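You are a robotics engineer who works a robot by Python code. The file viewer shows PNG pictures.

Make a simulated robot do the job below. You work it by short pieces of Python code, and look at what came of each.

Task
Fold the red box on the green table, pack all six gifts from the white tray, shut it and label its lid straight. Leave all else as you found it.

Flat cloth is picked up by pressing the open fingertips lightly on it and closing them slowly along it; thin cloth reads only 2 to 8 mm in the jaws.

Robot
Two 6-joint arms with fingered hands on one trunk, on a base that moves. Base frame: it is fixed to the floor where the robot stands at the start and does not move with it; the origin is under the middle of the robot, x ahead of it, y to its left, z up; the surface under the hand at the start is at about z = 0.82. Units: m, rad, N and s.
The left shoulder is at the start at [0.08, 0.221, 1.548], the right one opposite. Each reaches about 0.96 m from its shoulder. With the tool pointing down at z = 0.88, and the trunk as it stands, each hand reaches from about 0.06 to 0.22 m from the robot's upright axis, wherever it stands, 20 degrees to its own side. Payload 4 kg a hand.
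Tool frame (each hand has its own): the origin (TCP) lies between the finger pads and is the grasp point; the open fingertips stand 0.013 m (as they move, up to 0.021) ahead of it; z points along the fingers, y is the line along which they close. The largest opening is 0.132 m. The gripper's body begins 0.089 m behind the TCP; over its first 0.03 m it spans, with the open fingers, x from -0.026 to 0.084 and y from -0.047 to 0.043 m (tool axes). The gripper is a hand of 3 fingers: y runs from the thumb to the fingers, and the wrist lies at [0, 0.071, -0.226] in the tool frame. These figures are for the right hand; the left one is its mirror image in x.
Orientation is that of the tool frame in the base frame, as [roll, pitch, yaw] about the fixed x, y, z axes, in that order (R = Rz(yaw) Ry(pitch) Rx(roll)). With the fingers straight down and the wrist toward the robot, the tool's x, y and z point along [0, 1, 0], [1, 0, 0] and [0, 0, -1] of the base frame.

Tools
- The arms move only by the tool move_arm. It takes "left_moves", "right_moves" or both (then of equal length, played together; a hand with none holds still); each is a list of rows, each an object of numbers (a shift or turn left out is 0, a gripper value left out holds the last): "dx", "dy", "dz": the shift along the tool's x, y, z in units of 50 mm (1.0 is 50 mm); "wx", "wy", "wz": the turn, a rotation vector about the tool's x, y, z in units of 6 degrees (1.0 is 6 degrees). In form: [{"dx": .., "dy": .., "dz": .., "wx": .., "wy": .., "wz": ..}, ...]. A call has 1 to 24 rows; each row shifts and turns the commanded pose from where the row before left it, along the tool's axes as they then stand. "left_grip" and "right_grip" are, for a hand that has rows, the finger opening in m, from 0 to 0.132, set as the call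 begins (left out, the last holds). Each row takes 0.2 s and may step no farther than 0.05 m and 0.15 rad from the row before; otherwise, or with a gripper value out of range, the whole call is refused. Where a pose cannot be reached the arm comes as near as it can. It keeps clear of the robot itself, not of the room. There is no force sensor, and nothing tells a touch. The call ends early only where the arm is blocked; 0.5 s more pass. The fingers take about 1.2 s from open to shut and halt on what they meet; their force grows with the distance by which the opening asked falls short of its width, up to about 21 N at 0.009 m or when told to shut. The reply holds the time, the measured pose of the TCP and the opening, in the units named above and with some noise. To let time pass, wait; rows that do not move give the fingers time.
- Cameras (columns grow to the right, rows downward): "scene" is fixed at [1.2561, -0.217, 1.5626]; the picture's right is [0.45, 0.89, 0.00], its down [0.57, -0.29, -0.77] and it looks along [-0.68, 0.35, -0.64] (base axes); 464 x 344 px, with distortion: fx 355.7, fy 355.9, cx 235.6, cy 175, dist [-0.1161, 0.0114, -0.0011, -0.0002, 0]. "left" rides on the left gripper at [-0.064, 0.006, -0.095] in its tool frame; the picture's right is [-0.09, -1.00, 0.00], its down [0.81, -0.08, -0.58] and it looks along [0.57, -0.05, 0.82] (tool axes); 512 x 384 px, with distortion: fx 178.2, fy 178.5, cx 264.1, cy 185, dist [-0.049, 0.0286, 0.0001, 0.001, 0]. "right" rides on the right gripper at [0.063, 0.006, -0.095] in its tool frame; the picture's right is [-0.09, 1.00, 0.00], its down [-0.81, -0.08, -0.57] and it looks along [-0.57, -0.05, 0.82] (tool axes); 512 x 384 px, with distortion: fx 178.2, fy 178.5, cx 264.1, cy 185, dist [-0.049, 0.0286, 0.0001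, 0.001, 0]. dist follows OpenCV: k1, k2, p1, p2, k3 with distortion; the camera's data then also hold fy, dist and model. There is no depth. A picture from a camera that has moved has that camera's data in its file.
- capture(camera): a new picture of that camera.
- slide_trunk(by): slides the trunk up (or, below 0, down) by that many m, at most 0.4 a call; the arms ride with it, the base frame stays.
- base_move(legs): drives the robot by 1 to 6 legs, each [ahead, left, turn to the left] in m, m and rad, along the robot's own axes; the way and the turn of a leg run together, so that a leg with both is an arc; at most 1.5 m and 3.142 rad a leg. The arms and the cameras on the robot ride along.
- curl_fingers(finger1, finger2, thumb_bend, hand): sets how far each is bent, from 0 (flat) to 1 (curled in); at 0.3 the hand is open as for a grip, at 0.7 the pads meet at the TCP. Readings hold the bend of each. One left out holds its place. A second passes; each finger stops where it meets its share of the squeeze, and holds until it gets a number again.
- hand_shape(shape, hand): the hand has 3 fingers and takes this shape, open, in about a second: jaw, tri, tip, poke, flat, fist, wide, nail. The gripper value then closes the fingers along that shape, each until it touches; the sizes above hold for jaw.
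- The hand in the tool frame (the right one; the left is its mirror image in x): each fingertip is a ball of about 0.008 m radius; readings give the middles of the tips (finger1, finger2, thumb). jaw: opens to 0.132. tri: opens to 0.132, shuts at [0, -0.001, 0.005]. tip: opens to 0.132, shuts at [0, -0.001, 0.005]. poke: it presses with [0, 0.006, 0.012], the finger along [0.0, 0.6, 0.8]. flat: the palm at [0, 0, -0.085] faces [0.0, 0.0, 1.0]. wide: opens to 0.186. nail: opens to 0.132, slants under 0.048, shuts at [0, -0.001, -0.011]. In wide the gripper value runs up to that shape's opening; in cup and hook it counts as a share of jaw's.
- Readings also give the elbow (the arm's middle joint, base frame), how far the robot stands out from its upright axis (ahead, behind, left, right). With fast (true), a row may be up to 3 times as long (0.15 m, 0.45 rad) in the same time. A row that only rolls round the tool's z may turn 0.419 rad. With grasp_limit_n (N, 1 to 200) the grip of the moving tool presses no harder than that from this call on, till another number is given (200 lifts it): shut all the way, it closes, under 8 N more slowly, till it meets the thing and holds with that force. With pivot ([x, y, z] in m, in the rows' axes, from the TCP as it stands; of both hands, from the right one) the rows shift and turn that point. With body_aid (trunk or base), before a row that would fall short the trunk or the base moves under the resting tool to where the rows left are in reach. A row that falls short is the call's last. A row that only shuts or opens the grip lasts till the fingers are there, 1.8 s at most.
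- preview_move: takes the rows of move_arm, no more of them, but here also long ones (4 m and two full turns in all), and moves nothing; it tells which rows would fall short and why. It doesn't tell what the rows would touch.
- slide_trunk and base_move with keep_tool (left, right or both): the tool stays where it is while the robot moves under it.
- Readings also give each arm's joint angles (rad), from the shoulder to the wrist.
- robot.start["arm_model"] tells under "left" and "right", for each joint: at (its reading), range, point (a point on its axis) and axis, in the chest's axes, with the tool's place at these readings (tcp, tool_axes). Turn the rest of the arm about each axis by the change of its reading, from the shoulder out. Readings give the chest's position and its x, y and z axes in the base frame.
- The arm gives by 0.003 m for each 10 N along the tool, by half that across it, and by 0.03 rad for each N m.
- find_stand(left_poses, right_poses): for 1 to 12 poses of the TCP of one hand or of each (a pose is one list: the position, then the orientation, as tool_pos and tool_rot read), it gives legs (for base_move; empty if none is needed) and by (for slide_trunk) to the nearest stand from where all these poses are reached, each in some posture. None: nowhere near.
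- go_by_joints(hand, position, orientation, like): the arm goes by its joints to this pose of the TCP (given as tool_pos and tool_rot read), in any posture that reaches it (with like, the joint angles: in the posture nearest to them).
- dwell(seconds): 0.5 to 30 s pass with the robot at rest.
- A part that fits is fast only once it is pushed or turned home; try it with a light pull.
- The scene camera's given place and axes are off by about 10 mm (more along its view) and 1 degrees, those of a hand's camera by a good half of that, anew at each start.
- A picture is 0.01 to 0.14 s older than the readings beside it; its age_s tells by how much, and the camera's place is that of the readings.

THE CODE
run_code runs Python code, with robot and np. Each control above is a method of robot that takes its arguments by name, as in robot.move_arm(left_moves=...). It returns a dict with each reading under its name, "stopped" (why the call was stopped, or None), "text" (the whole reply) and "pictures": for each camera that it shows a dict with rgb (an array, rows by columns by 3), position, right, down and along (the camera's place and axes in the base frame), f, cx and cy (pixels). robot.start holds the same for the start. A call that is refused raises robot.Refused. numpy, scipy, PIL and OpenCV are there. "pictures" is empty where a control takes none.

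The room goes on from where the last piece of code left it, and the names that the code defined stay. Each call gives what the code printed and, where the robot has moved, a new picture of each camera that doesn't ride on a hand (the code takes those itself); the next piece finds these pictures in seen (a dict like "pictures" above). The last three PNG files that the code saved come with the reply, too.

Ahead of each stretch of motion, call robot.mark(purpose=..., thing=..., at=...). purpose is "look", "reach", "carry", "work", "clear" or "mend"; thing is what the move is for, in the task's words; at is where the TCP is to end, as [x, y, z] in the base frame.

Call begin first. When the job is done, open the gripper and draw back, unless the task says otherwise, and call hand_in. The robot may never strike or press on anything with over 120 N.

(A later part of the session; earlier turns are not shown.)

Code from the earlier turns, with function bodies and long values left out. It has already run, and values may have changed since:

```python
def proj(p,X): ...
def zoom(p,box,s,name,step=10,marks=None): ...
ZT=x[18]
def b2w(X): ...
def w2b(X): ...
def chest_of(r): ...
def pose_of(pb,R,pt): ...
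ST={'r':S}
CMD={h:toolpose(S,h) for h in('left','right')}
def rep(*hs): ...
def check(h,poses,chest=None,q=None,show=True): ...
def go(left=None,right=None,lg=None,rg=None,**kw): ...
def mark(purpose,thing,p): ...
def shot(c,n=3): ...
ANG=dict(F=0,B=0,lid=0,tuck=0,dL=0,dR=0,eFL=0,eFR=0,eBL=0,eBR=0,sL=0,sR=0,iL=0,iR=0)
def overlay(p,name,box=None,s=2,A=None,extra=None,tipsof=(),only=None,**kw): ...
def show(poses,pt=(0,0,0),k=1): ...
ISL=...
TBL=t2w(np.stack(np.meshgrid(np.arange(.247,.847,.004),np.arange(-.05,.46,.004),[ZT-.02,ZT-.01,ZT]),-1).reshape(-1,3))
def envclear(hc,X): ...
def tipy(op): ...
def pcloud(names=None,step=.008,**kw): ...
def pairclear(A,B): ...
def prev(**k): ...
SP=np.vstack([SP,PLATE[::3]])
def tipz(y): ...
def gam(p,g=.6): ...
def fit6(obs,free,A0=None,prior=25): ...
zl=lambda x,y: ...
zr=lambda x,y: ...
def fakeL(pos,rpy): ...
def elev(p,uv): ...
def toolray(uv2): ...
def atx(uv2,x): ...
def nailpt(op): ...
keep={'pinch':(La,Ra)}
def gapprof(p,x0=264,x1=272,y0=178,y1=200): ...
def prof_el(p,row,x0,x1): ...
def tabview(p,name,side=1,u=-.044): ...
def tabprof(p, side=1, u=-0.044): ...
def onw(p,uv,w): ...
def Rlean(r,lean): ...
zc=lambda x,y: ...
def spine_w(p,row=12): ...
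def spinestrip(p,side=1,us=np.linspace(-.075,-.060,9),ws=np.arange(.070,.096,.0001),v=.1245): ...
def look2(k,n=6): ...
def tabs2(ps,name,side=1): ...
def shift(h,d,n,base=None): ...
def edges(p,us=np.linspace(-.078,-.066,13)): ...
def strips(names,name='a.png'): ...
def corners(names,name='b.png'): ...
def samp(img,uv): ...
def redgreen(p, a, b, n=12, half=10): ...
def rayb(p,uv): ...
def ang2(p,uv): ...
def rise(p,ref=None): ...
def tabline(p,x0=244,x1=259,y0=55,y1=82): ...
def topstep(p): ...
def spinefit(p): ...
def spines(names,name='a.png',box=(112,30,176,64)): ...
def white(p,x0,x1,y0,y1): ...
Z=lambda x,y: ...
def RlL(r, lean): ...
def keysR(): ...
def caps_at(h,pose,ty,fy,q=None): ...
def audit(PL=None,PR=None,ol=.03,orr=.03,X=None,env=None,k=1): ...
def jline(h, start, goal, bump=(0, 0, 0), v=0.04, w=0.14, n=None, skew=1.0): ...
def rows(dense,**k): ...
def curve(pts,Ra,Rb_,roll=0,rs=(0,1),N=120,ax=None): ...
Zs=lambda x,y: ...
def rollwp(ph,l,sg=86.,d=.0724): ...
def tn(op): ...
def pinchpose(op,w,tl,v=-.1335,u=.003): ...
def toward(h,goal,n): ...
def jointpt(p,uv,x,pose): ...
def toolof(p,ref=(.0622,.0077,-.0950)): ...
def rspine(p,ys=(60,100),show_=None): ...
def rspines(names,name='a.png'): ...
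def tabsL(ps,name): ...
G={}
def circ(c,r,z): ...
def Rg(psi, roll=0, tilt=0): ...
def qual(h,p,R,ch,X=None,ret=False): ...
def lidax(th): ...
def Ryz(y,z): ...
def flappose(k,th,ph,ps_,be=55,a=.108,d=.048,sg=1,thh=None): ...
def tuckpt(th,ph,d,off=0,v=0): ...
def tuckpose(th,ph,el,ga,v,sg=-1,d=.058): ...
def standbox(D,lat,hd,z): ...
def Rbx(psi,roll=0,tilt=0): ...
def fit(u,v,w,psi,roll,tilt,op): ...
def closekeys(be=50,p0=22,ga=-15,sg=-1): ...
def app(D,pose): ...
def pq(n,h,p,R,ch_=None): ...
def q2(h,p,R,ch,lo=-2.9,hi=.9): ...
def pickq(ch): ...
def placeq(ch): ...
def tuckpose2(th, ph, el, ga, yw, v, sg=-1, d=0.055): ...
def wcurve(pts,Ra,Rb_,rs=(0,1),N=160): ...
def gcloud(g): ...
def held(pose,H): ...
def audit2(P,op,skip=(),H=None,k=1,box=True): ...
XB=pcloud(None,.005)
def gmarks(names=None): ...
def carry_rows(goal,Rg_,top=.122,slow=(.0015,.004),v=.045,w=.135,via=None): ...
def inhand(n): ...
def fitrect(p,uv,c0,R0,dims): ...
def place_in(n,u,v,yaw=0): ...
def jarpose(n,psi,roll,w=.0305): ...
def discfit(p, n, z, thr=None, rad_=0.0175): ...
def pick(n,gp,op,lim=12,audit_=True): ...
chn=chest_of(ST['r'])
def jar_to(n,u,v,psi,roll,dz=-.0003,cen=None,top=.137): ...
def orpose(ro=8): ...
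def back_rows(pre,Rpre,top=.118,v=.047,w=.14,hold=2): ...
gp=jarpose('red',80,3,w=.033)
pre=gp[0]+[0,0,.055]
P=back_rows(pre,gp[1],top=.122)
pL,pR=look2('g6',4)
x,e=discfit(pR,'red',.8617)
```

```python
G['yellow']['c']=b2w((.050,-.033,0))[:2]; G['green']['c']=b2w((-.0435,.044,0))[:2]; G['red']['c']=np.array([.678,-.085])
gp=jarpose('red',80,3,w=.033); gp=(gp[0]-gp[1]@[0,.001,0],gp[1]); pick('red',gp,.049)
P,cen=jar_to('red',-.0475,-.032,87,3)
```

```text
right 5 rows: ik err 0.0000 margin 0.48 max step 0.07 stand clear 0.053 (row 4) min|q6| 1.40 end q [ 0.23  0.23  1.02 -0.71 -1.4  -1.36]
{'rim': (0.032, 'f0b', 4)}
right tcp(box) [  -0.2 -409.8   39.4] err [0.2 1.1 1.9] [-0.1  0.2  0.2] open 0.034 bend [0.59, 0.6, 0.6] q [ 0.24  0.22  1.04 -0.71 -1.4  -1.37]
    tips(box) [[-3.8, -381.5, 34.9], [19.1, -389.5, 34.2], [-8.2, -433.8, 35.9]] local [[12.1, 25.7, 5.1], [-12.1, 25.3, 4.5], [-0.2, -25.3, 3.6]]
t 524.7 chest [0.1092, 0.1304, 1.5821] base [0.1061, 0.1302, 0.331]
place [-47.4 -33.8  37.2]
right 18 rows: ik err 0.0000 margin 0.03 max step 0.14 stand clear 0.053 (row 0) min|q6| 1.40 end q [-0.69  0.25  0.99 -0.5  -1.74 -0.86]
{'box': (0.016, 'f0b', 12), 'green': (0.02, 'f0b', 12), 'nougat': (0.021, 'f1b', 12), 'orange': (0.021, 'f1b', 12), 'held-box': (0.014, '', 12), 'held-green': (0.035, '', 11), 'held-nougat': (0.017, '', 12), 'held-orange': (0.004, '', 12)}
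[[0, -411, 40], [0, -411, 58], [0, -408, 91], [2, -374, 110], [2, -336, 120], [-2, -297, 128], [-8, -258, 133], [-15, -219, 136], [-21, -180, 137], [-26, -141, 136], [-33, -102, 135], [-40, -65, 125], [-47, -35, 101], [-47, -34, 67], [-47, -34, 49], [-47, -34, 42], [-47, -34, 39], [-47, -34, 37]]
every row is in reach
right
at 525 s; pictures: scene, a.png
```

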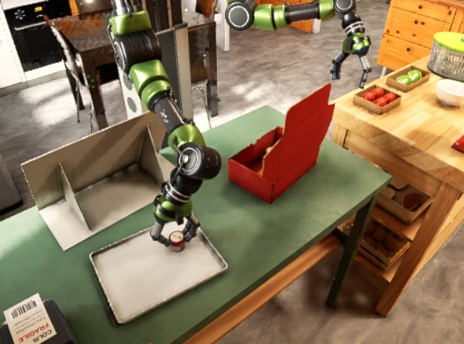

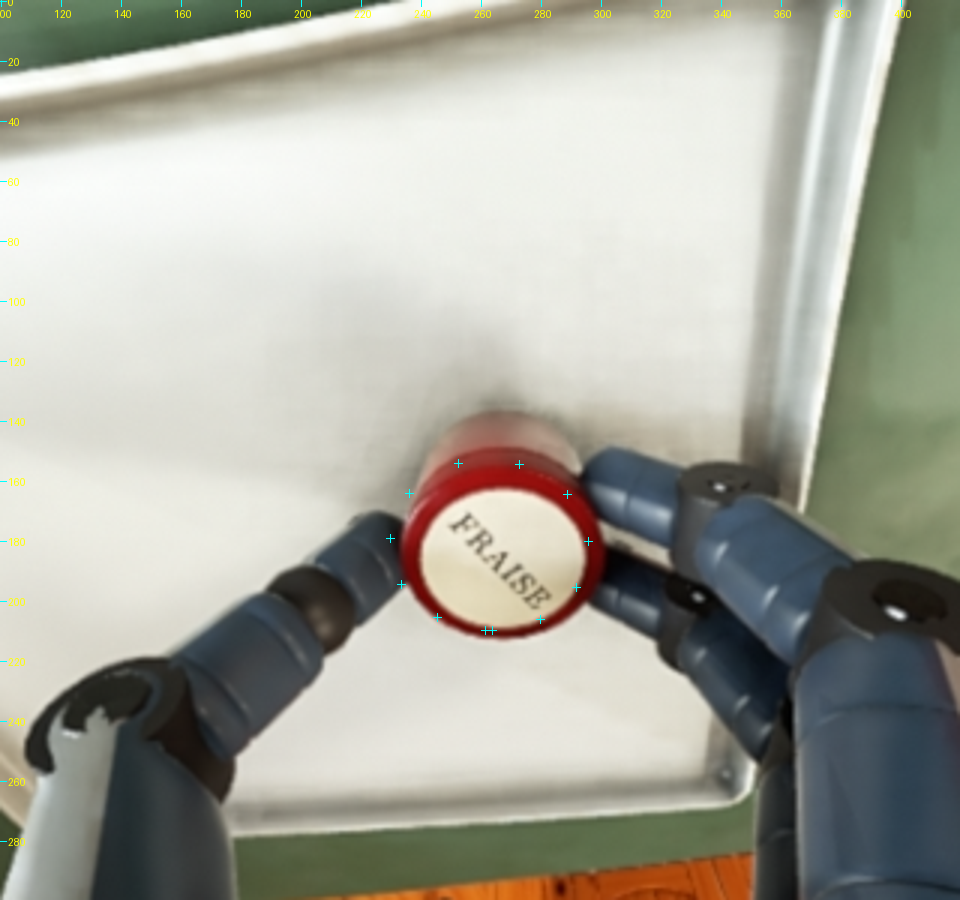

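```python
mark('carry','red jar into the red box',P[-1][0])
go(right=P); rep('right'); pL,pR=look2('pred',3)
place_in('red',-.0475,-.032); G['red']['top']=.8615
overlay(gam(pR,.7),'a.png',s=2,extra=gmarks())
chn=chest_of(ST['r']); HG=np.array([.0833,0,.0825]); TH0=180-ANG['B']-ANG['lid']; print(TH0)
print('tuck by the left hand, fingers in front')
for ga in(50,65,80):
    for s in((92,0,88),(92,60,35),(92,120,-8)): pq(('T',ga,s[1]),'left',*tuckpose(*s,ga,.085,1),chn)
print('tuck by the left hand, fingers behind')
for ga,yw,e0 in((45,20,62),(60,25,66)):
    for s in((92,0,e0),(92,60,35),(92,120,-8)): pq(('T',ga,yw,s[1]),'left',*tuckpose2(*s,ga,yw if s[1]==0 else yw*.5*(s[1]<90),.07),chn)
print('flaps')
for s in((92,0,22),(92,50,50),(92,95,78),(58,95,78)): pq(('R',s),'right',*flappose(-1,*s,be=50,sg=1),chn)
for s in((92,0,22),(92,50,50),(92,95,78),(58,95,78)): pq(('L+',s),'left',*flappose(1,*s,be=50,sg=1),chn)
for be in(20,35):
    for s in((92,6,36),(92,50,58),(92,95,80),(58,95,80)): pq(('L-',be,s),'left',*flappose(1,*s,be=be,sg=-1),chn)
```

```text
right tcp(box) [-46.6 -30.2  37.9] err [0.8 3.6 0.7] [ 0.   0.3 -0.2] open 0.0336 bend [0.6, 0.6, 0.6] q [-0.69  0.24  1.   -0.49 -1.75 -0.86]
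    tips(box) [[-57.5, -3.9, 33.5], [-33.4, -5.6, 32.7], [-48.0, -55.5, 34.3]] local [[12.1, 25.7, 5.1], [-12.1, 25.3, 4.5], [-0.2, -25.3, 3.6]]
t 528.8 chest [0.1097, 0.1296, 1.5823] base [0.1061, 0.1302, 0.331]
93.30527100122607
tuck by the left hand, fingers in front
('T', 50, 0)           [ 0.17  0.01  1.83  0.83 -1.13 -3.02] elb 0.241 stand 0.358
('T', 50, 60)          [ 0.24 -0.32  1.73  2.02 -0.94  1.63] elb 0.132 stand 0.380
('T', 50, 120)         [ 0.23  0.03  0.77  2.4  -1.86  0.61] elb 0.248 stand 0.360
('T', 65, 0)           [ 0.25  0.02  1.68  1.15 -1.1   3.14] elb 0.245 stand 0.361
('T', 65, 60)          [ 0.32 -0.18  1.51  2.04 -1.23  1.76] elb 0.176 stand 0.369
('T', 65, 120)         [ 0.3   0.21  0.56  2.18 -2.04  0.72] elb 0.312 stand 0.373
('T', 80, 0)           [ 0.3   0.05  1.48  1.47 -1.11  3.01] elb 0.255 stand 0.363
('T', 80, 60)          [ 0.34 -0.01  1.24  2.1  -1.49  1.83] elb 0.236 stand 0.364
('T', 80, 120) unreachable
tuck by the left hand, fingers behind
('T', 45, 20, 0)       [ 0.06  0.04  1.89  0.73 -1.97  0.16] elb 0.248 stand 0.352
('T', 45, 20, 60)      [ 0.05 -0.25  2.03  0.55 -1.58 -0.37] elb 0.162 stand 0.311
('T', 45, 20, 120)     [ 0.13 -0.32  1.61  1.   -0.78 -1.48] elb 0.139 stand 0.306
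('T', 60, 25, 0)       [ 0.16  0.03  1.78  0.95 -1.92  0.01] elb 0.246 stand 0.357
('T', 60, 25, 60)      [ 0.17 -0.18  1.89  0.73 -1.67 -0.63] elb 0.177 stand 0.334
('T', 60, 25, 120)     [ 0.24 -0.2   1.53  0.99 -1.1  -1.67] elb 0.170 stand 0.338
flaps
('R', (92, 0, 22))     [ 0.07 -0.06  1.69  0.43 -0.81 -2.77] elb 0.218 stand 0.063
('R', (92, 50, 50))    [-0.2  -0.25  1.89 -0.42 -0.8  -1.7 ] elb 0.176 stand 0.064
('R', (92, 95, 78))    [-0.57 -0.18  1.82 -0.88 -1.37 -0.94] elb 0.199 stand 0.090
('R', (58, 95, 78))    [-0.89 -0.32  1.44 -1.48 -1.35  0.12] elb 0.222 stand 0.057
('L+', (92, 0, 22))    [ 0.22 -0.11  1.74  0.48 -0.84 -2.84] elb 0.201 stand 0.366
('L+', (92, 50, 50))   [-0.06 -0.31  1.93 -0.38 -0.77 -1.75] elb 0.154 stand 0.330
('L+', (92, 95, 78))   [-0.47 -0.25  1.88 -0.88 -1.35 -0.94] elb 0.187 stand 0.228
('L+', (58, 95, 78))   [-0.82 -0.37  1.48 -1.48 -1.37  0.14] elb 0.221 stand 0.208
('L-', 20, (92, 6, 36)) [ 0.45  0.15  1.15  1.15 -1.98 -0.16] elb 0.295 stand 0.383
('L-', 20, (92, 50, 58)) [ 0.42 -0.19  1.54  1.28 -1.6   0.02] elb 0.171 stand 0.366
('L-', 20, (92, 95, 80)) [ 0.06 -0.41  1.71  1.41 -0.89  0.15] elb 0.129 stand 0.308
('L-', 20, (58, 95, 80)) [ 0.07 -0.26  0.98  2.18 -1.22 -1.2 ] elb 0.158 stand 0.303
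('L-', 35, (92, 6, 36)) [ 0.39  0.13  1.34  1.02 -1.99  0.12] elb 0.286 stand 0.375
('L-', 35, (92, 50, 58)) [ 0.34 -0.18  1.68  1.1  -1.63  0.36] elb 0.176 stand 0.368
('L-', 35, (92, 95, 80)) [ 0.04 -0.37  1.85  1.07 -1.    0.66] elb 0.136 stand 0.313
('L-', 35, (58, 95, 80)) [ 0.03 -0.42  1.34  1.98 -0.93 -0.78] elb 0.131 stand 0.295
at 529 s; pictures: scene, a.png
```

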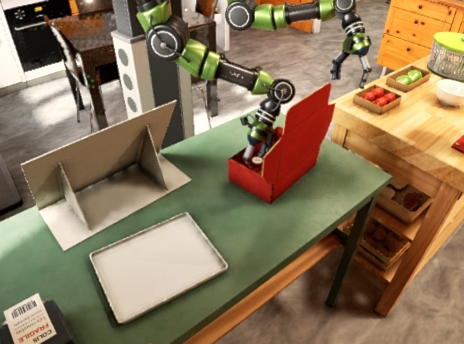

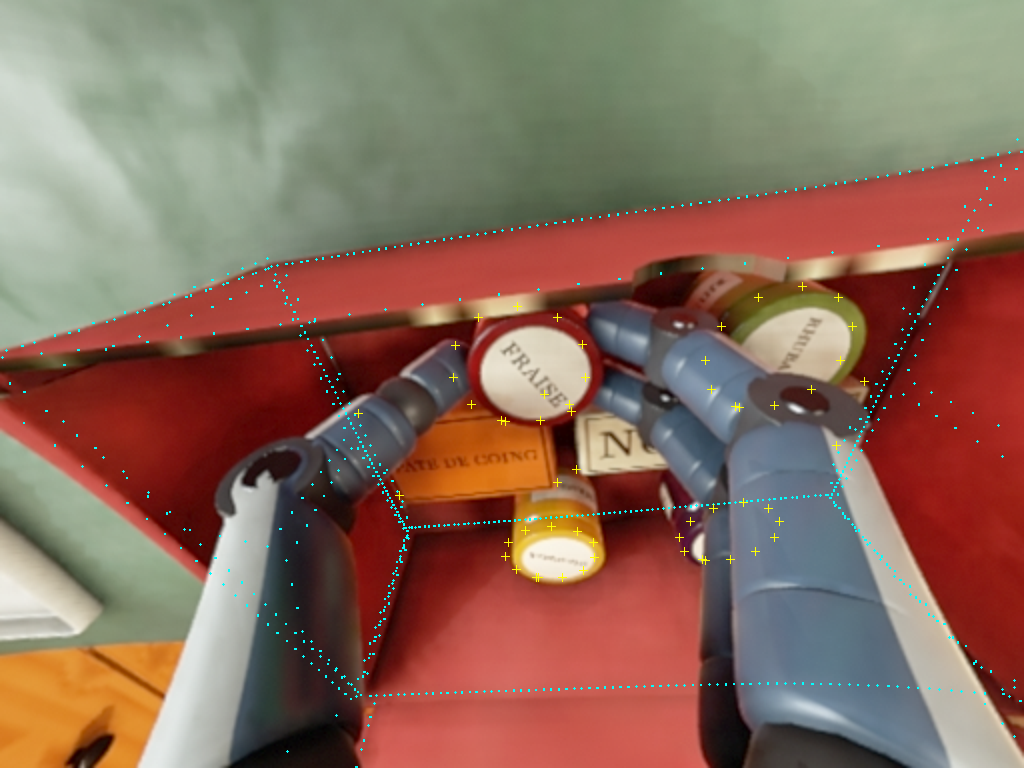

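```python
def backoff(pose,d): return pose[0]-pose[1][:,2]*d,pose[1]
def pc(**kw): return pcloud(['F','B','lid','tuck','dL','dR','sL','sR','iL','iR'],.006,**kw)
def audit3(PL,PR,ol,orr,states=None,thr=.03,ign=('th2','f0b','f1b'),names=None):
    n=max(len(PL or[]),len(PR or[])); ql=qr=None; w={}; X_=XB
    for i in range(n):
        if states is not None: X_=pc(**states[min(i,len(states)-1)])
        g=lambda o:o[min(i,len(o)-1)] if hasattr(o,'__len__') else o
        A_,ql=caps_at('left',PL[min(i,len(PL)-1)] if PL else CMD['left'],-tipy(g(ol)),tipy(g(ol)),ql); B_,qr=caps_at('right',PR[min(i,len(PR)-1)] if PR else CMD['right'],-tipy(g(orr)),tipy(g(orr)),qr)
        f=lambda H_:{k:v for k,v in H_.items() if k not in ign}
        c={'Lbox':envclear(f(A_),X_),'Rbox':envclear(f(B_),X_),'pair':pairclear(A_,B_),'Rstand':envclear(B_,SP),'Lisl':envclear(A_,ISL),'Ltbl':envclear(A_,TBL),'Rtbl':envclear(B_,TBL)}
        for k,v in c.items():
            if k not in w or v[0]<w[k][0]: w[k]=(*v,i)
    print({k:v for k,v in w.items() if v[0]<thr})
TH=93.3; VT=.084; DT=.046
def Tp(ph,el,yw,th=TH): return tuckpose2(th,ph,el,60,yw,VT,d=DT)
T0=Tp(0,68,24); Tpre=backoff(T0,.05); pq('T0','left',*T0,chn); pq('Tpre','left',*Tpre,chn)
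F0R=flappose(-1,TH,2,22,be=50,sg=1); FpreR=backoff(F0R,.055); pq('FpreR','right',*FpreR,chn)
DL=jline('left',CMD['left'],Tpre,bump=(-.01,.03,.02)); PL=rows(DL,v=.035,w=.14); check('left',PL); show(PL)
p0,R0=CMD['right']; up=(np.r_[p0[:2],ZT+.11],R0)
DR=wcurve([p0,up[0]],R0,R0,N=20)[:-1]+jline('right',up,FpreR,bump=(-.025,-.01,.025)); PR=[CMD['right']]*2+rows(DR,v=.035,w=.14,smooth=1); check('right',PR); show(PR)
audit3(PL,PR,.05,.049,ign=(),thr=.05); prev(left=PL,right=PR)
```

```text
T0                     [ 0.2   0.06  1.71  0.96 -1.96 -0.02] elb 0.258 stand 0.358
Tpre                   [ 0.3   0.02  1.82  0.99 -2.08 -0.02] elb 0.246 stand 0.363
FpreR                  [ 0.17 -0.06  1.82  0.45 -0.99 -2.79] elb 0.220 stand 0.084
left 23 rows: ik err 0.0261 margin 0.00 max step 0.13 stand clear 0.362 (row 22) min|q6| 1.30 end q [ 0.3   0.02  1.82  0.99 -2.01 -0.02]
[[47, 331, 225], [45, 334, 226], [44, 337, 228], [44, 339, 231], [46, 340, 234], [48, 340, 237], [52, 338, 240], [56, 335, 243], [60, 329, 247], [65, 322, 251], [70, 313, 255], [75, 302, 259], [79, 289, 263], [83, 275, 267], [86, 259, 272], [87, 242, 276], [88, 223, 282], [87, 205, 287], [85, 185, 293], [81, 166, 299], [76, 147, 305], [70, 131, 311], [67, 123, 314]]
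right 19 rows: ik err 0.0000 margin 0.07 max step 0.14 stand clear 0.076 (row 10) min|q6| 0.99 end q [ 0.17 -0.06  1.82  0.45 -0.99 -2.79]
[[-47, -34, 37], [-47, -34, 37], [-47, -34, 56], [-47, -34, 81], [-48, -34, 104], [-49, -36, 116], [-50, -39, 123], [-49, -43, 132], [-46, -49, 143], [-41, -56, 154], [-34, -66, 166], [-24, -78, 177], [-12, -91, 187], [3, -107, 197], [19, -125, 206], [36, -144, 215], [53, -165, 224], [67, -183, 231], [76, -196, 237]]
{'Lbox': (0.025, 'f1b', 22), 'Rbox': (-0.004, 'th2', 16), 'Rtbl': (0.023, 'f1b', 0)}
left hand would fall short: row 21, 23 (row 21: joint 5 at its end (1 is at the shoulder); short by 0.021 m and 0.14 rad; no clear posture reaches the last pose from here; it does with the base 0.0 m ahead and 0.1 to the left; it does with the tool turned by [0.14, 0.017, 0.227] rad about the base axes; with body_aid the robot looks for a place from which the rows are in reach)
left
at 529 s; pictures: scene
```

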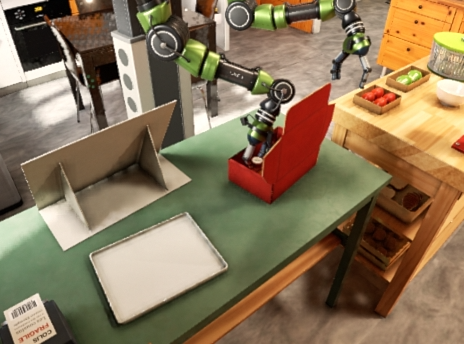

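```python
def Tp(ph,el,ga=60,th=TH,d=DT): return tuckpose(th,ph,el,ga,VT,1,d=d)
for ga in(50,60,70):
    for el in(68,74): pq(('T0',ga,el),'left',*Tp(0,el,ga),chn); pq('  pre','left',*backoff(Tp(0,el,ga),.045),chn)
    for el in(20,0,-8): pq(('T1',ga,el),'left',*Tp(120 if el<10 else 80,el,ga),chn)
```

```text
('T0', 50, 68)         [ 0.19 -0.11  1.82  1.14 -0.86  2.79] elb 0.201 stand 0.366
  pre                  [ 0.29 -0.11  1.91  1.14 -0.99  2.82] elb 0.199 stand 0.365
('T0', 50, 74)         [ 0.18 -0.07  1.82  1.03 -0.92  2.94] elb 0.212 stand 0.363
  pre                  [ 0.28 -0.07  1.9   1.04 -1.05  2.97] elb 0.214 stand 0.363
('T1', 50, 20)         [ 0.23 -0.25  1.47  2.28 -1.18  1.21] elb 0.155 stand 0.374
('T1', 50, 0)          [ 0.22 -0.04  0.97  2.41 -1.65  0.77] elb 0.222 stand 0.362
('T1', 50, -8)         [ 0.21  0.05  0.78  2.41 -1.83  0.62] elb 0.254 stand 0.359
('T0', 60, 68)         [ 0.24 -0.06  1.69  1.39 -0.94  2.67] elb 0.216 stand 0.363
  pre                  [ 0.36 -0.06  1.75  1.37 -1.06  2.72] elb 0.218 stand 0.364
('T0', 60, 74)         [ 0.24 -0.04  1.7   1.27 -0.97  2.83] elb 0.224 stand 0.362
  pre                  [ 0.35 -0.03  1.75  1.27 -1.09  2.86] elb 0.228 stand 0.364
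('T1', 60, 20)         [ 0.29 -0.14  1.34  2.21 -1.37  1.35] elb 0.188 stand 0.367
('T1', 60, 0)          [ 0.28  0.07  0.84  2.29 -1.79  0.89] elb 0.261 stand 0.363
('T1', 60, -8)         [ 0.27  0.16  0.65  2.27 -1.96  0.71] elb 0.295 stand 0.366
('T0', 70, 68)         [ 0.28 -0.01  1.53  1.59 -1.04  2.58] elb 0.235 stand 0.362
  pre                  [ 0.39  0.    1.56  1.57 -1.15  2.63] elb 0.241 stand 0.366
('T0', 70, 74)         [ 0.28  0.    1.55  1.49 -1.04  2.73] elb 0.239 stand 0.362
  pre                  [ 0.39  0.02  1.58  1.48 -1.15  2.77] elb 0.246 stand 0.367
('T1', 70, 20)         [ 0.32 -0.02  1.18  2.18 -1.55  1.45] elb 0.230 stand 0.363
('T1', 70, 0)          [ 0.3   0.21  0.65  2.18 -1.95  0.94] elb 0.312 stand 0.373
('T1', 70, -8)         [ 0.29  0.34  0.39  2.11 -2.11  0.71] elb 0.355 stand 0.387
at 529 s; pictures: none, as the robot has not moved
```

```python
VT=.080; DT=.05
def Tp(ph,el,ga=52,th=TH,d=DT): return tuckpose(th,ph,el,ga,VT,1,d=d)
T0=Tp(0,72); Tpre=backoff(T0,.052); print(np.round(w2b(Tpre[0])*1000))
l0=w2b(CMD['left'][0]); lp=w2b(Tpre[0])
DL=curve([l0,(l0+lp)/2+[0,.01,.02],lp],CMD['left'][1],Tpre[1]); PL=rows(DL,v=.022,w=.1); check('left',PL); show(PL)
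FpreR=backoff(F0R,.05); rp=w2b(FpreR[0])
DR=wcurve([p0,up[0]],R0,R0,N=20)[:-1]+jline('right',up,FpreR,bump=(-.04,-.045,.035),skew=1.6); PR=[CMD['right']]*2+rows(DR,v=.035,w=.14,smooth=1); check('right',PR); show(PR)
PLd=[CMD['left']]*(len(PR)-len(PL))+PL
audit3(PLd,PR,.05,.049,ign=(),thr=.05); prev(left=PLd,right=PR)
```

```text
[ 85. 125. 326.]
left 13 rows: ik err 0.0000 margin 0.08 max step 0.05 stand clear 0.363 (row 11) min|q6| 1.05 end q [ 0.3  -0.07  1.9   1.11 -1.05  2.92]
[[50, 323, 231], [52, 311, 243], [55, 296, 257], [58, 281, 270], [62, 264, 281], [65, 246, 291], [68, 228, 299], [71, 209, 306], [75, 190, 313], [78, 170, 318], [81, 151, 323], [83, 134, 325], [85, 125, 326]]
right 19 rows: ik err 0.0000 margin 0.07 max step 0.16 stand clear 0.073 (row 9) min|q6| 0.98 end q [ 0.16 -0.06  1.81  0.45 -0.98 -2.79]
[[-47, -34, 37], [-47, -34, 37], [-47, -34, 56], [-47, -34, 81], [-47, -34, 103], [-46, -36, 112], [-45, -41, 117], [-45, -49, 125], [-44, -59, 137], [-42, -72, 150], [-40, -88, 165], [-35, -105, 180], [-27, -123, 195], [-15, -140, 207], [1, -155, 217], [21, -168, 224], [43, -179, 229], [63, -188, 231], [77, -193, 233]]
{'Lbox': (0.028, 'th2', 18), 'Rbox': (0.009, 'th2', 16), 'Rtbl': (0.023, 'f1b', 0)}
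every row is in reach
left
at 529 s; pictures: scene
```

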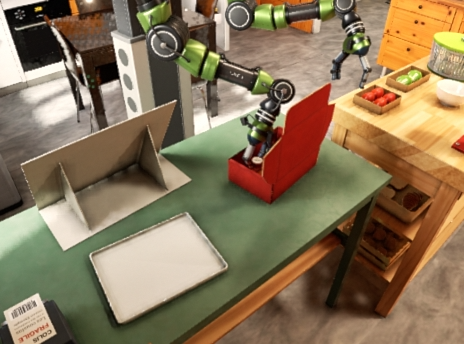

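```python
DR=wcurve([p0,up[0]],R0,R0,N=20)[:-1]+jline('right',up,FpreR,bump=(-.04,-.062,.045),skew=1.8); PR=[CMD['right']]*2+rows(DR,v=.035,w=.14,smooth=1); check('right',PR)
PLd=[CMD['left']]*(len(PR)-len(PL))+PL; audit3(PLd,PR,.04,.049,ign=(),thr=.05); prev(left=PLd,right=PR)
mark('reach','tuck flap and dust flaps of the red box',T0[0])
go(left=PLd,right=PR,lg=.04,rg=.049); rep()
pL,pR=look2('c0',3); ps=shot('scene',4)
overlay(gam(pL,.7),'a.png',s=2,only=['lid','tuck','dL','dR','F','iR'],extra=gmarks()); overlay(gam(pR,.7),'b.png',s=2,only=['lid','tuck','dL','dR','F','sR']); overlay(ps,'c.png',box=(180,20,380,230),s=5,only=['lid','tuck','dL','dR','sR'])
```

```text
right 19 rows: ik err 0.0000 margin 0.07 max step 0.16 stand clear 0.073 (row 9) min|q6| 0.98 end q [ 0.16 -0.06  1.81  0.45 -0.98 -2.79]
{'Lbox': (0.025, 'th2', 18), 'Rbox': (0.016, 'f0b', 0), 'Rtbl': (0.023, 'f1b', 0)}
every row is in reach
left 
left tcp(box) [ 87.9 123.6 325.1] err [ 3.2 -0.9 -1.1] [-0.   0.1  0. ] open 0.0396 bend [0.58, 0.58, 0.58] q [ 0.3  -0.08  1.91  1.1  -1.04  2.93]
    tips(box) [[64.9, 126.6, 304.5], [59.3, 111.7, 322.6], [116.2, 120.6, 331.8]] local [[-11.7, 28.2, 5.4], [12.4, 28.0, 5.4], [0.0, -29.0, 3.8]]
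right tcp(box) [  76.7 -193.6  232.5] err [-0.4 -0.2 -0.4] [ 0.   0.2 -0.3] open 0.0481 bend [0.55, 0.55, 0.55] q [ 0.17 -0.07  1.83  0.45 -0.98 -2.79]
    tips(box) [[44.8, -185.9, 222.1], [52.0, -170.2, 237.7], [109.0, -204.8, 227.2]] local [[11.5, 31.9, 6.4], [-11.7, 32.0, 5.0], [0.6, -34.3, 3.8]]
t 535.0 chest [0.1084, 0.1297, 1.583] base [0.1061, 0.1302, 0.331]
at 535 s; pictures: scene, a.png, b.png, c.png
```

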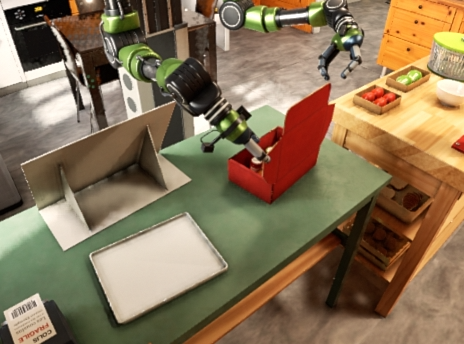

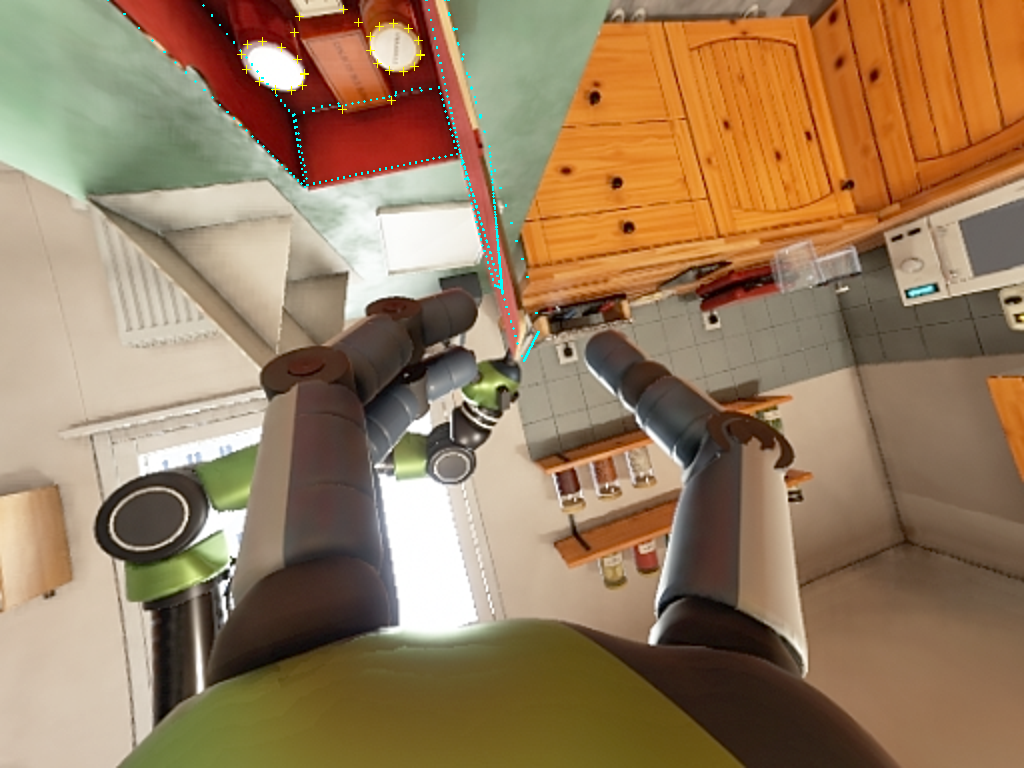

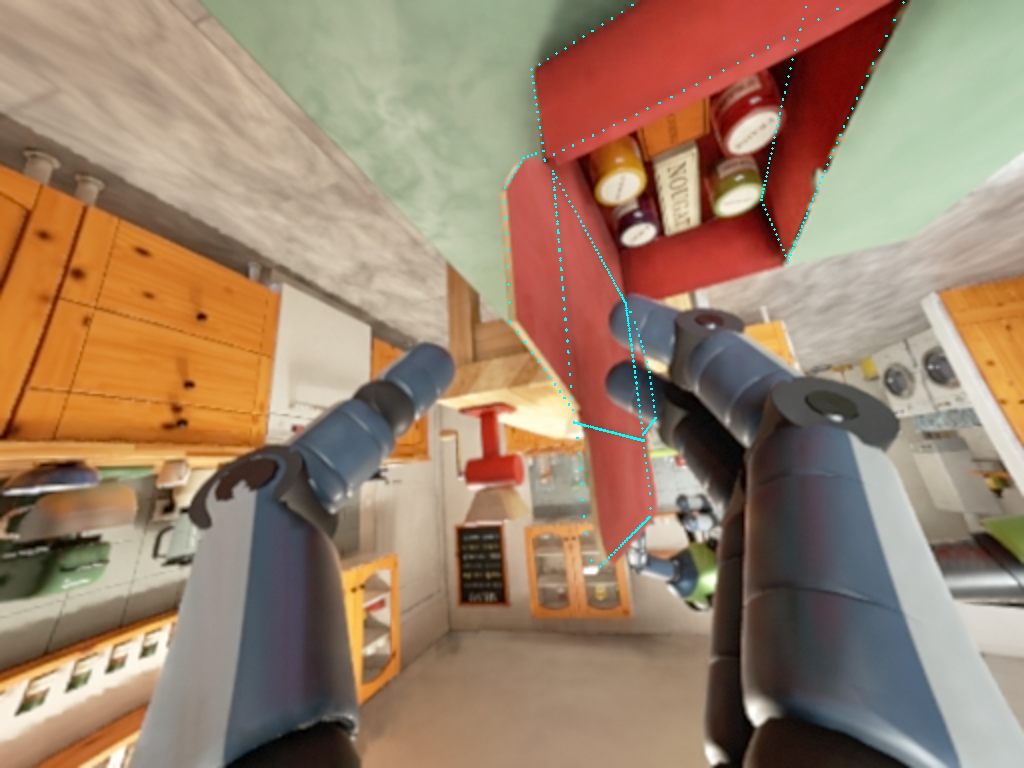

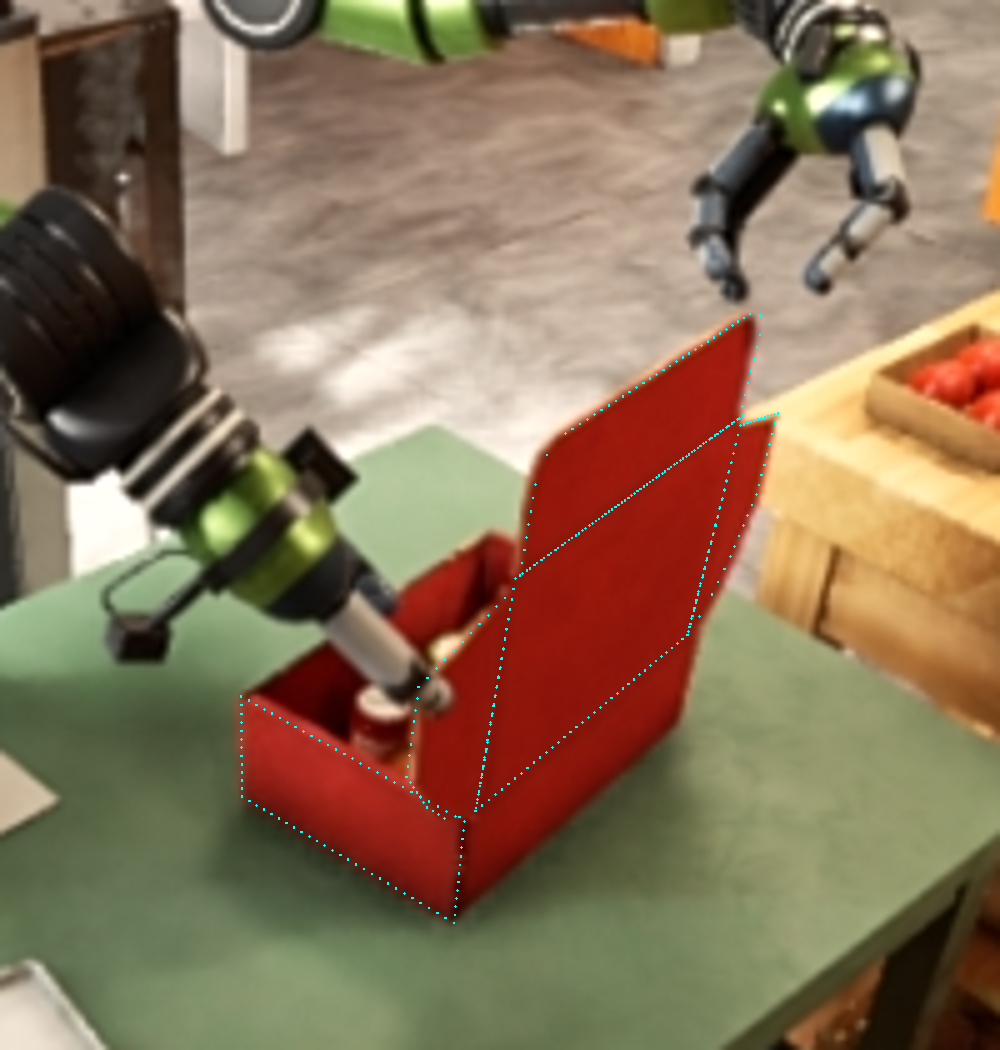

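```python
PHM=118
T0=Tp(2,72); Pin=rows(wcurve([CMD['left'][0],T0[0]],CMD['left'][1],T0[1]),v=.018)
Df=[Tp(ph,72-80*(ph-2)/(PHM-2)) for ph in np.linspace(2,PHM,60)]; Pf=rows(Df,v=.012,w=.1); print(len(Pf)); check('left',Pin+Pf)
sts=[dict(tuck=2)]*len(Pin)+[dict(tuck=float(TH-np.degrees(np.arctan2(*(lambda d:(d[2],-d[0]))(w2b(p+R@[0,0,.0045])-tuckpt(TH,0,0,0,VT)))))) for p,R in Pf]
audit3(Pin+Pf,None,[.03]*len(Pin)+[.003],.049,states=sts,thr=.04); prev(left=Pin+Pf)
go(left=Pin,lg=.03); go(left=[CMD['left']],lg=0.,grasp_limit_n=12); rep('left')
pL,pR=look2('c1',3); overlay(gam(pL,.7),'a.png',box=(130,0,400,260),s=4,only=['lid','tuck','dL'],tuck=2); overlay(shot('scene',3),'c.png',box=(180,20,380,230),s=5,only=['lid','tuck','dL','dR','sR'],tuck=2)
```

```text
16
left 21 rows: ik err 0.0000 margin 0.09 max step 0.20 stand clear 0.358 (row 20) min|q6| 0.81 end q [ 0.21  0.06  0.76  2.39 -1.85  0.63]
{'Lbox': (0.023, 'f0a', 20)}
every row is in reach
left 
left tcp(box) [ 96.3  82.6 292.9] err [ 3.5 -1.  -3. ] [0.1 0.2 0.2] open 0.002 bend [0.68, 0.71, 0.72] q [ 0.18 -0.09  1.82  1.09 -0.9   2.9 ]
    tips(box) [[89.4, 87.0, 278.0], [89.6, 72.3, 297.3], [105.3, 79.9, 293.4]] local [[-12.2, 11.1, 4.0], [11.3, 5.1, 4.2], [-0.1, -8.7, 3.5]]
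t 538.5 chest [0.1084, 0.1293, 1.5831] base [0.1061, 0.1302, 0.331]
at 538 s; pictures: scene, a.png, c.png
```

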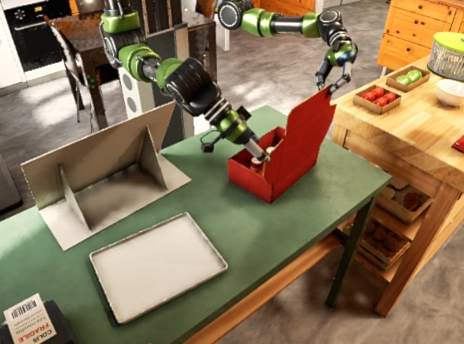

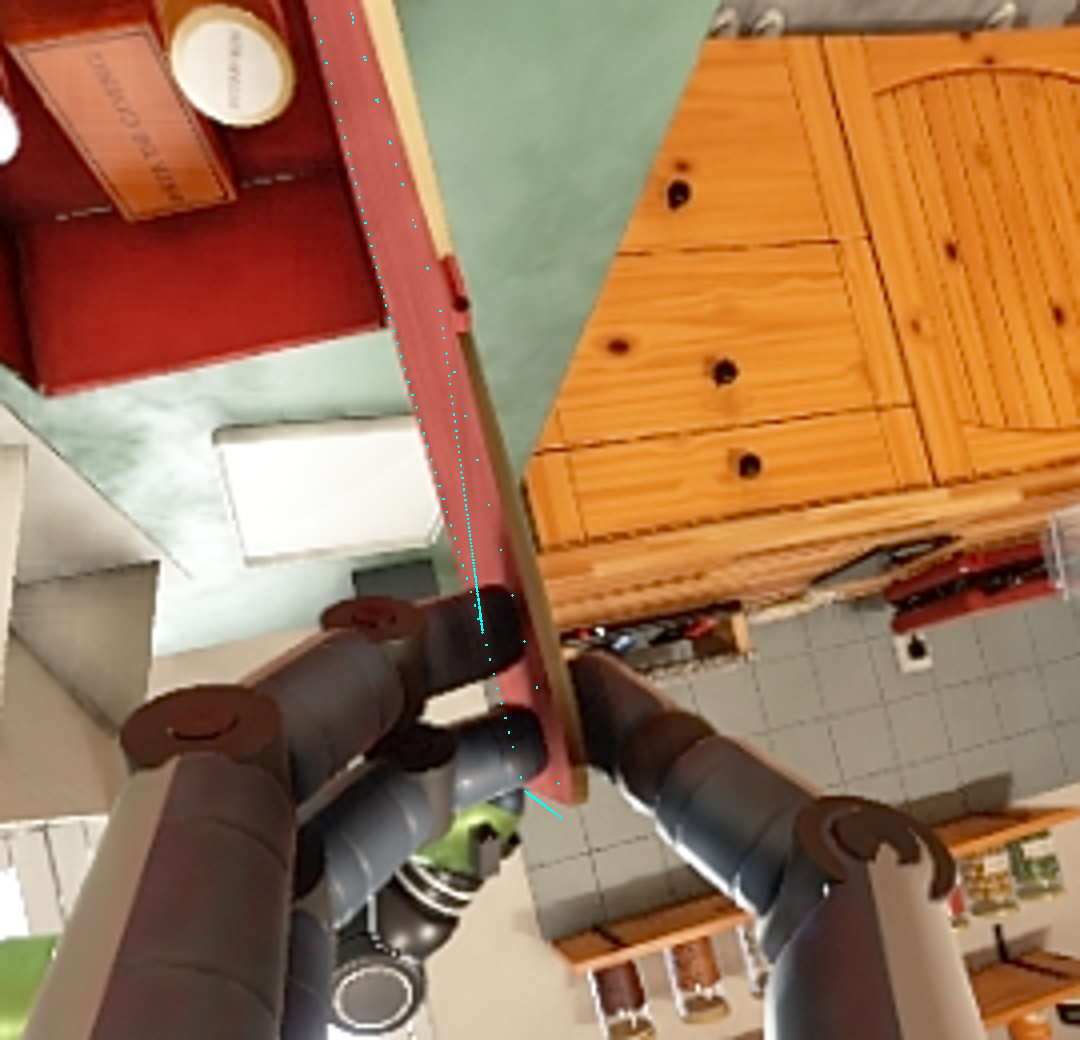

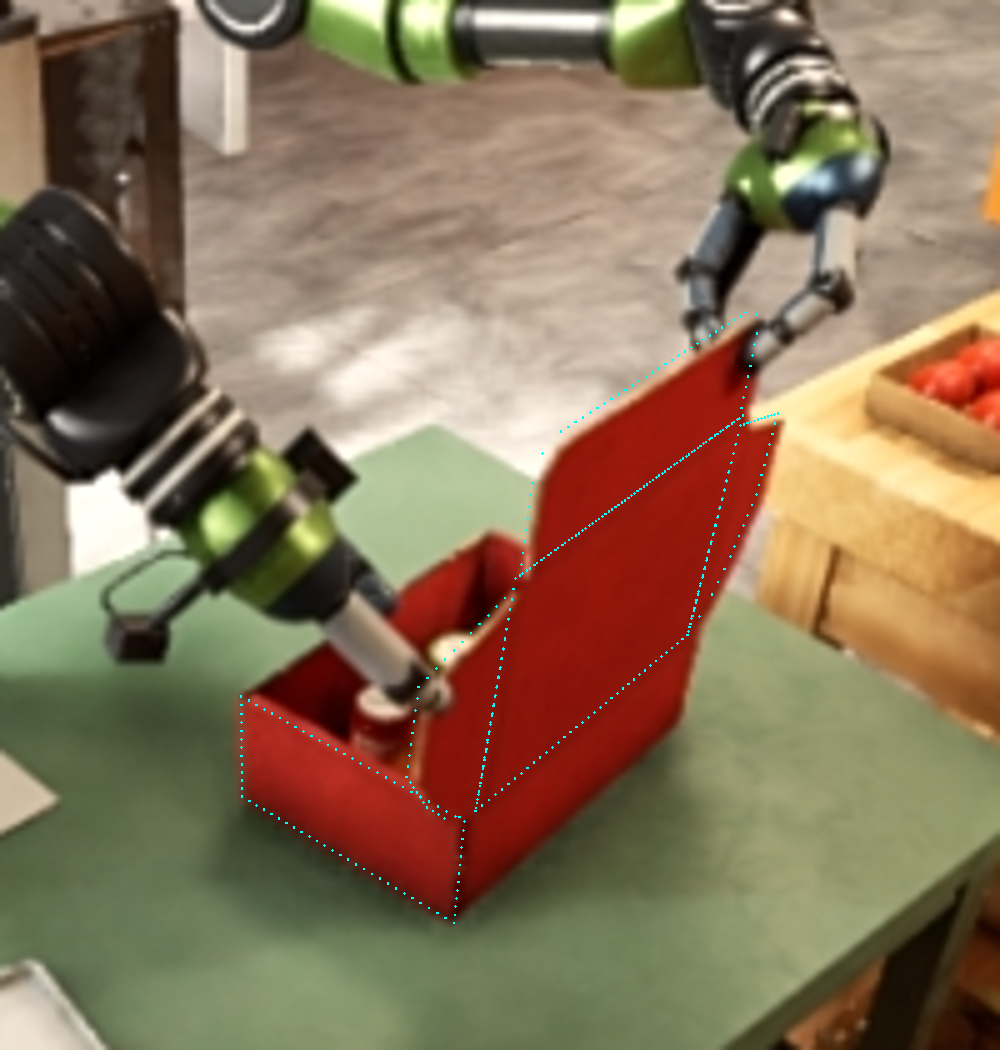

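```python
mark('work','tuck flap of the red box: fold its crease',Pf[-1][0])
go(left=Pf); rep('left')
pL,pR=look2('c2',3); overlay(gam(pR,.7),'b.png',s=2,only=['lid','tuck','dR','F','sR'],tuck=PHM); overlay(gam(pL,.7),'a.png',s=2,only=['lid','tuck','dL'],tuck=PHM); overlay(shot('scene',3),'c.png',box=(180,20,380,230),s=5,only=['lid','tuck','dL','dR','sR'],tuck=PHM)
```

```text
left tcp(box) [ 46.6  82.7 222.7] err [ 2.2 -0.8  0.7] [ 0.1 -0.7  0.7] open 0.0021 bend [0.72, 0.71, 0.69] q [ 0.21  0.04  0.8   2.4  -1.84  0.62]
    tips(box) [[58.4, 87.4, 219.6], [41.1, 72.0, 214.8], [47.2, 80.9, 232.8]] local [[-11.6, 4.9, 3.4], [11.9, 6.9, 4.2], [-0.5, -9.9, 2.7]]
t 542.3 chest [0.1084, 0.1291, 1.5821] base [0.1062, 0.1302, 0.331]
at 542 s; pictures: scene, b.png, a.png, c.png
```

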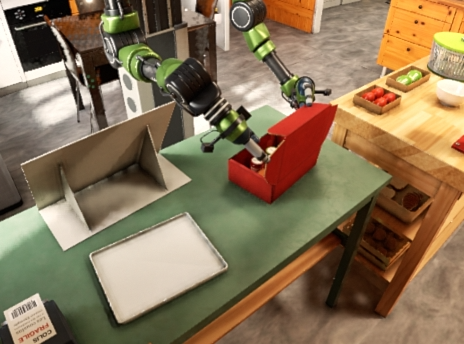

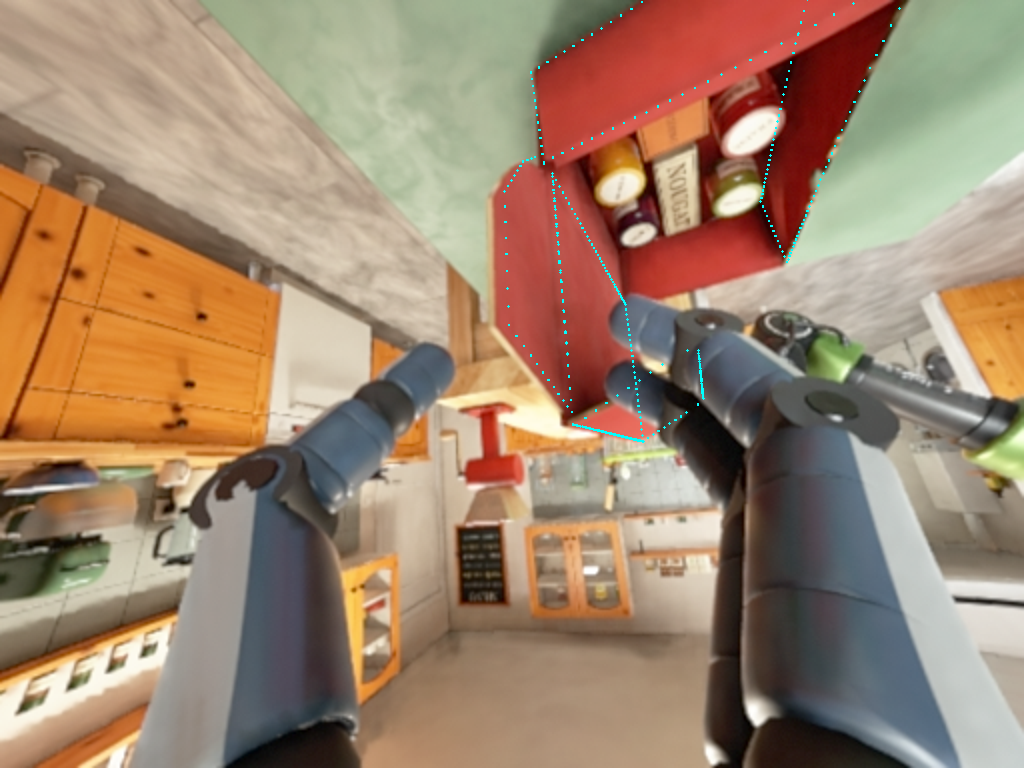

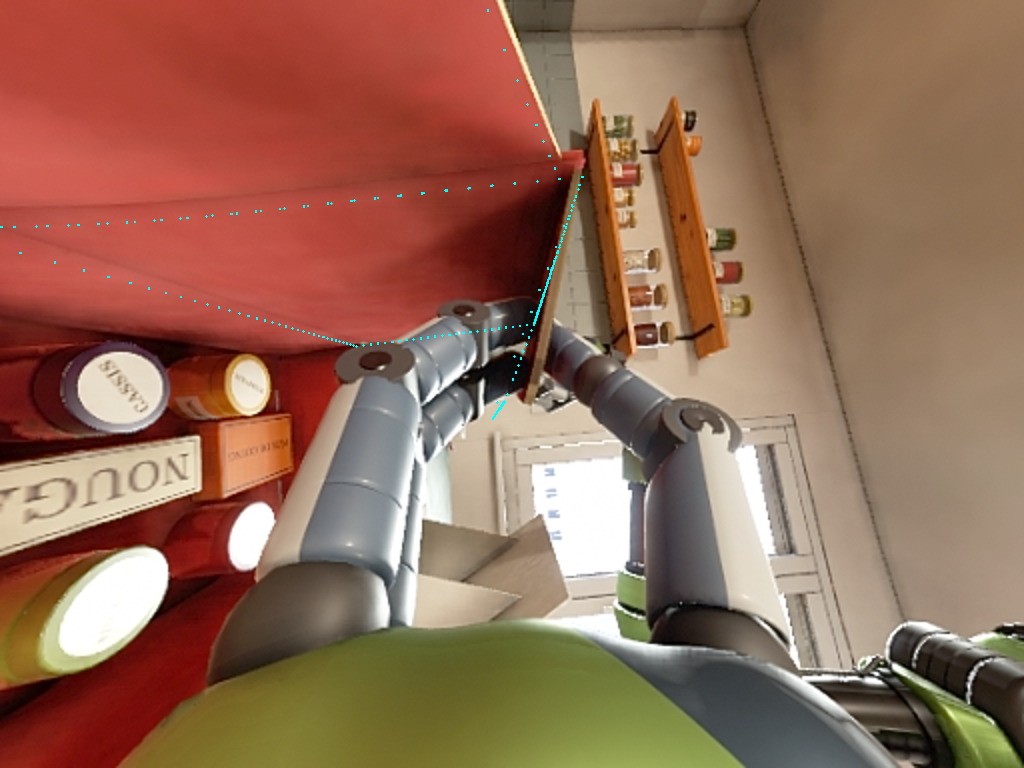

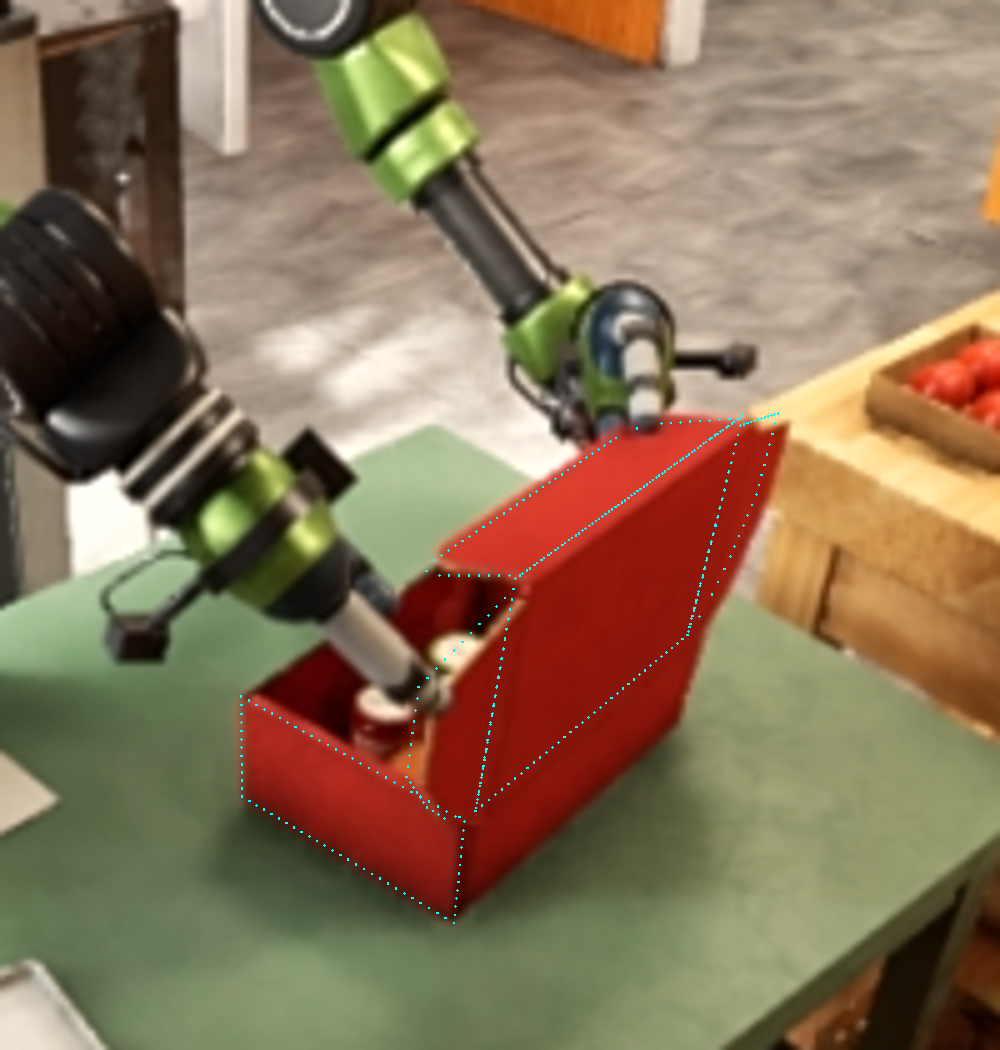

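```python
Dr_=[Tp(ph,72-80*(ph-2)/(PHM-2)) for ph in np.linspace(PHM,62,30)]; Pb=rows(Dr_,v=.014,w=.12); print(len(Pb))
for be in(25,35,42):
    for ps_ in(38,44):
        F=flappose(1,94,6,ps_,be=be,sg=-1); pq((be,ps_),'left',*F,chn); pq('   pre','left',*backoff(F,.045),chn)
    pq('   end','left',*flappose(1,52,93,84,be=be,sg=-1),chn)
ANG.update(tuck=57.,lid=-3.); XB=pcloud(None,.005)
```

```text
8
(25, 38)               [ 0.43  0.13  1.24  1.13 -1.96 -0.  ] elb 0.288 stand 0.379
   pre                 [ 0.53  0.09  1.35  1.12 -2.07  0.02] elb 0.274 stand 0.382
(25, 44)               [ 0.43  0.06  1.33  1.16 -1.87  0.06] elb 0.263 stand 0.372
   pre                 [ 0.53  0.02  1.45  1.16 -1.99  0.09] elb 0.246 stand 0.373
   end                 [-0.04 -0.22  0.86  2.37 -1.22 -1.34] elb 0.171 stand 0.293
(35, 38)               [ 0.38  0.13  1.34  1.04 -1.98  0.18] elb 0.286 stand 0.374
   pre                 [ 0.47  0.09  1.47  1.05 -2.09  0.21] elb 0.274 stand 0.377
(35, 44)               [ 0.38  0.07  1.42  1.06 -1.89  0.25] elb 0.265 stand 0.369
   pre                 [ 0.47  0.03  1.55  1.07 -2.01  0.29] elb 0.249 stand 0.371
   end                 [-0.06 -0.36  1.15  2.29 -0.98 -1.08] elb 0.147 stand 0.288
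(42, 38)               [ 0.34  0.14  1.39  0.97 -2.    0.29] elb 0.289 stand 0.372
   pre                 [ 0.42  0.11  1.53  0.99 -2.11  0.34] elb 0.279 stand 0.375
(42, 44)               [ 0.34  0.09  1.47  0.99 -1.92  0.37] elb 0.270 stand 0.368
   pre                 [ 0.42  0.05  1.6   1.02 -2.03  0.42] elb 0.256 stand 0.370
   end                 [-0.07 -0.42  1.3   2.18 -0.84 -0.88] elb 0.142 stand 0.285
at 542 s; pictures: none, as the robot has not moved
```

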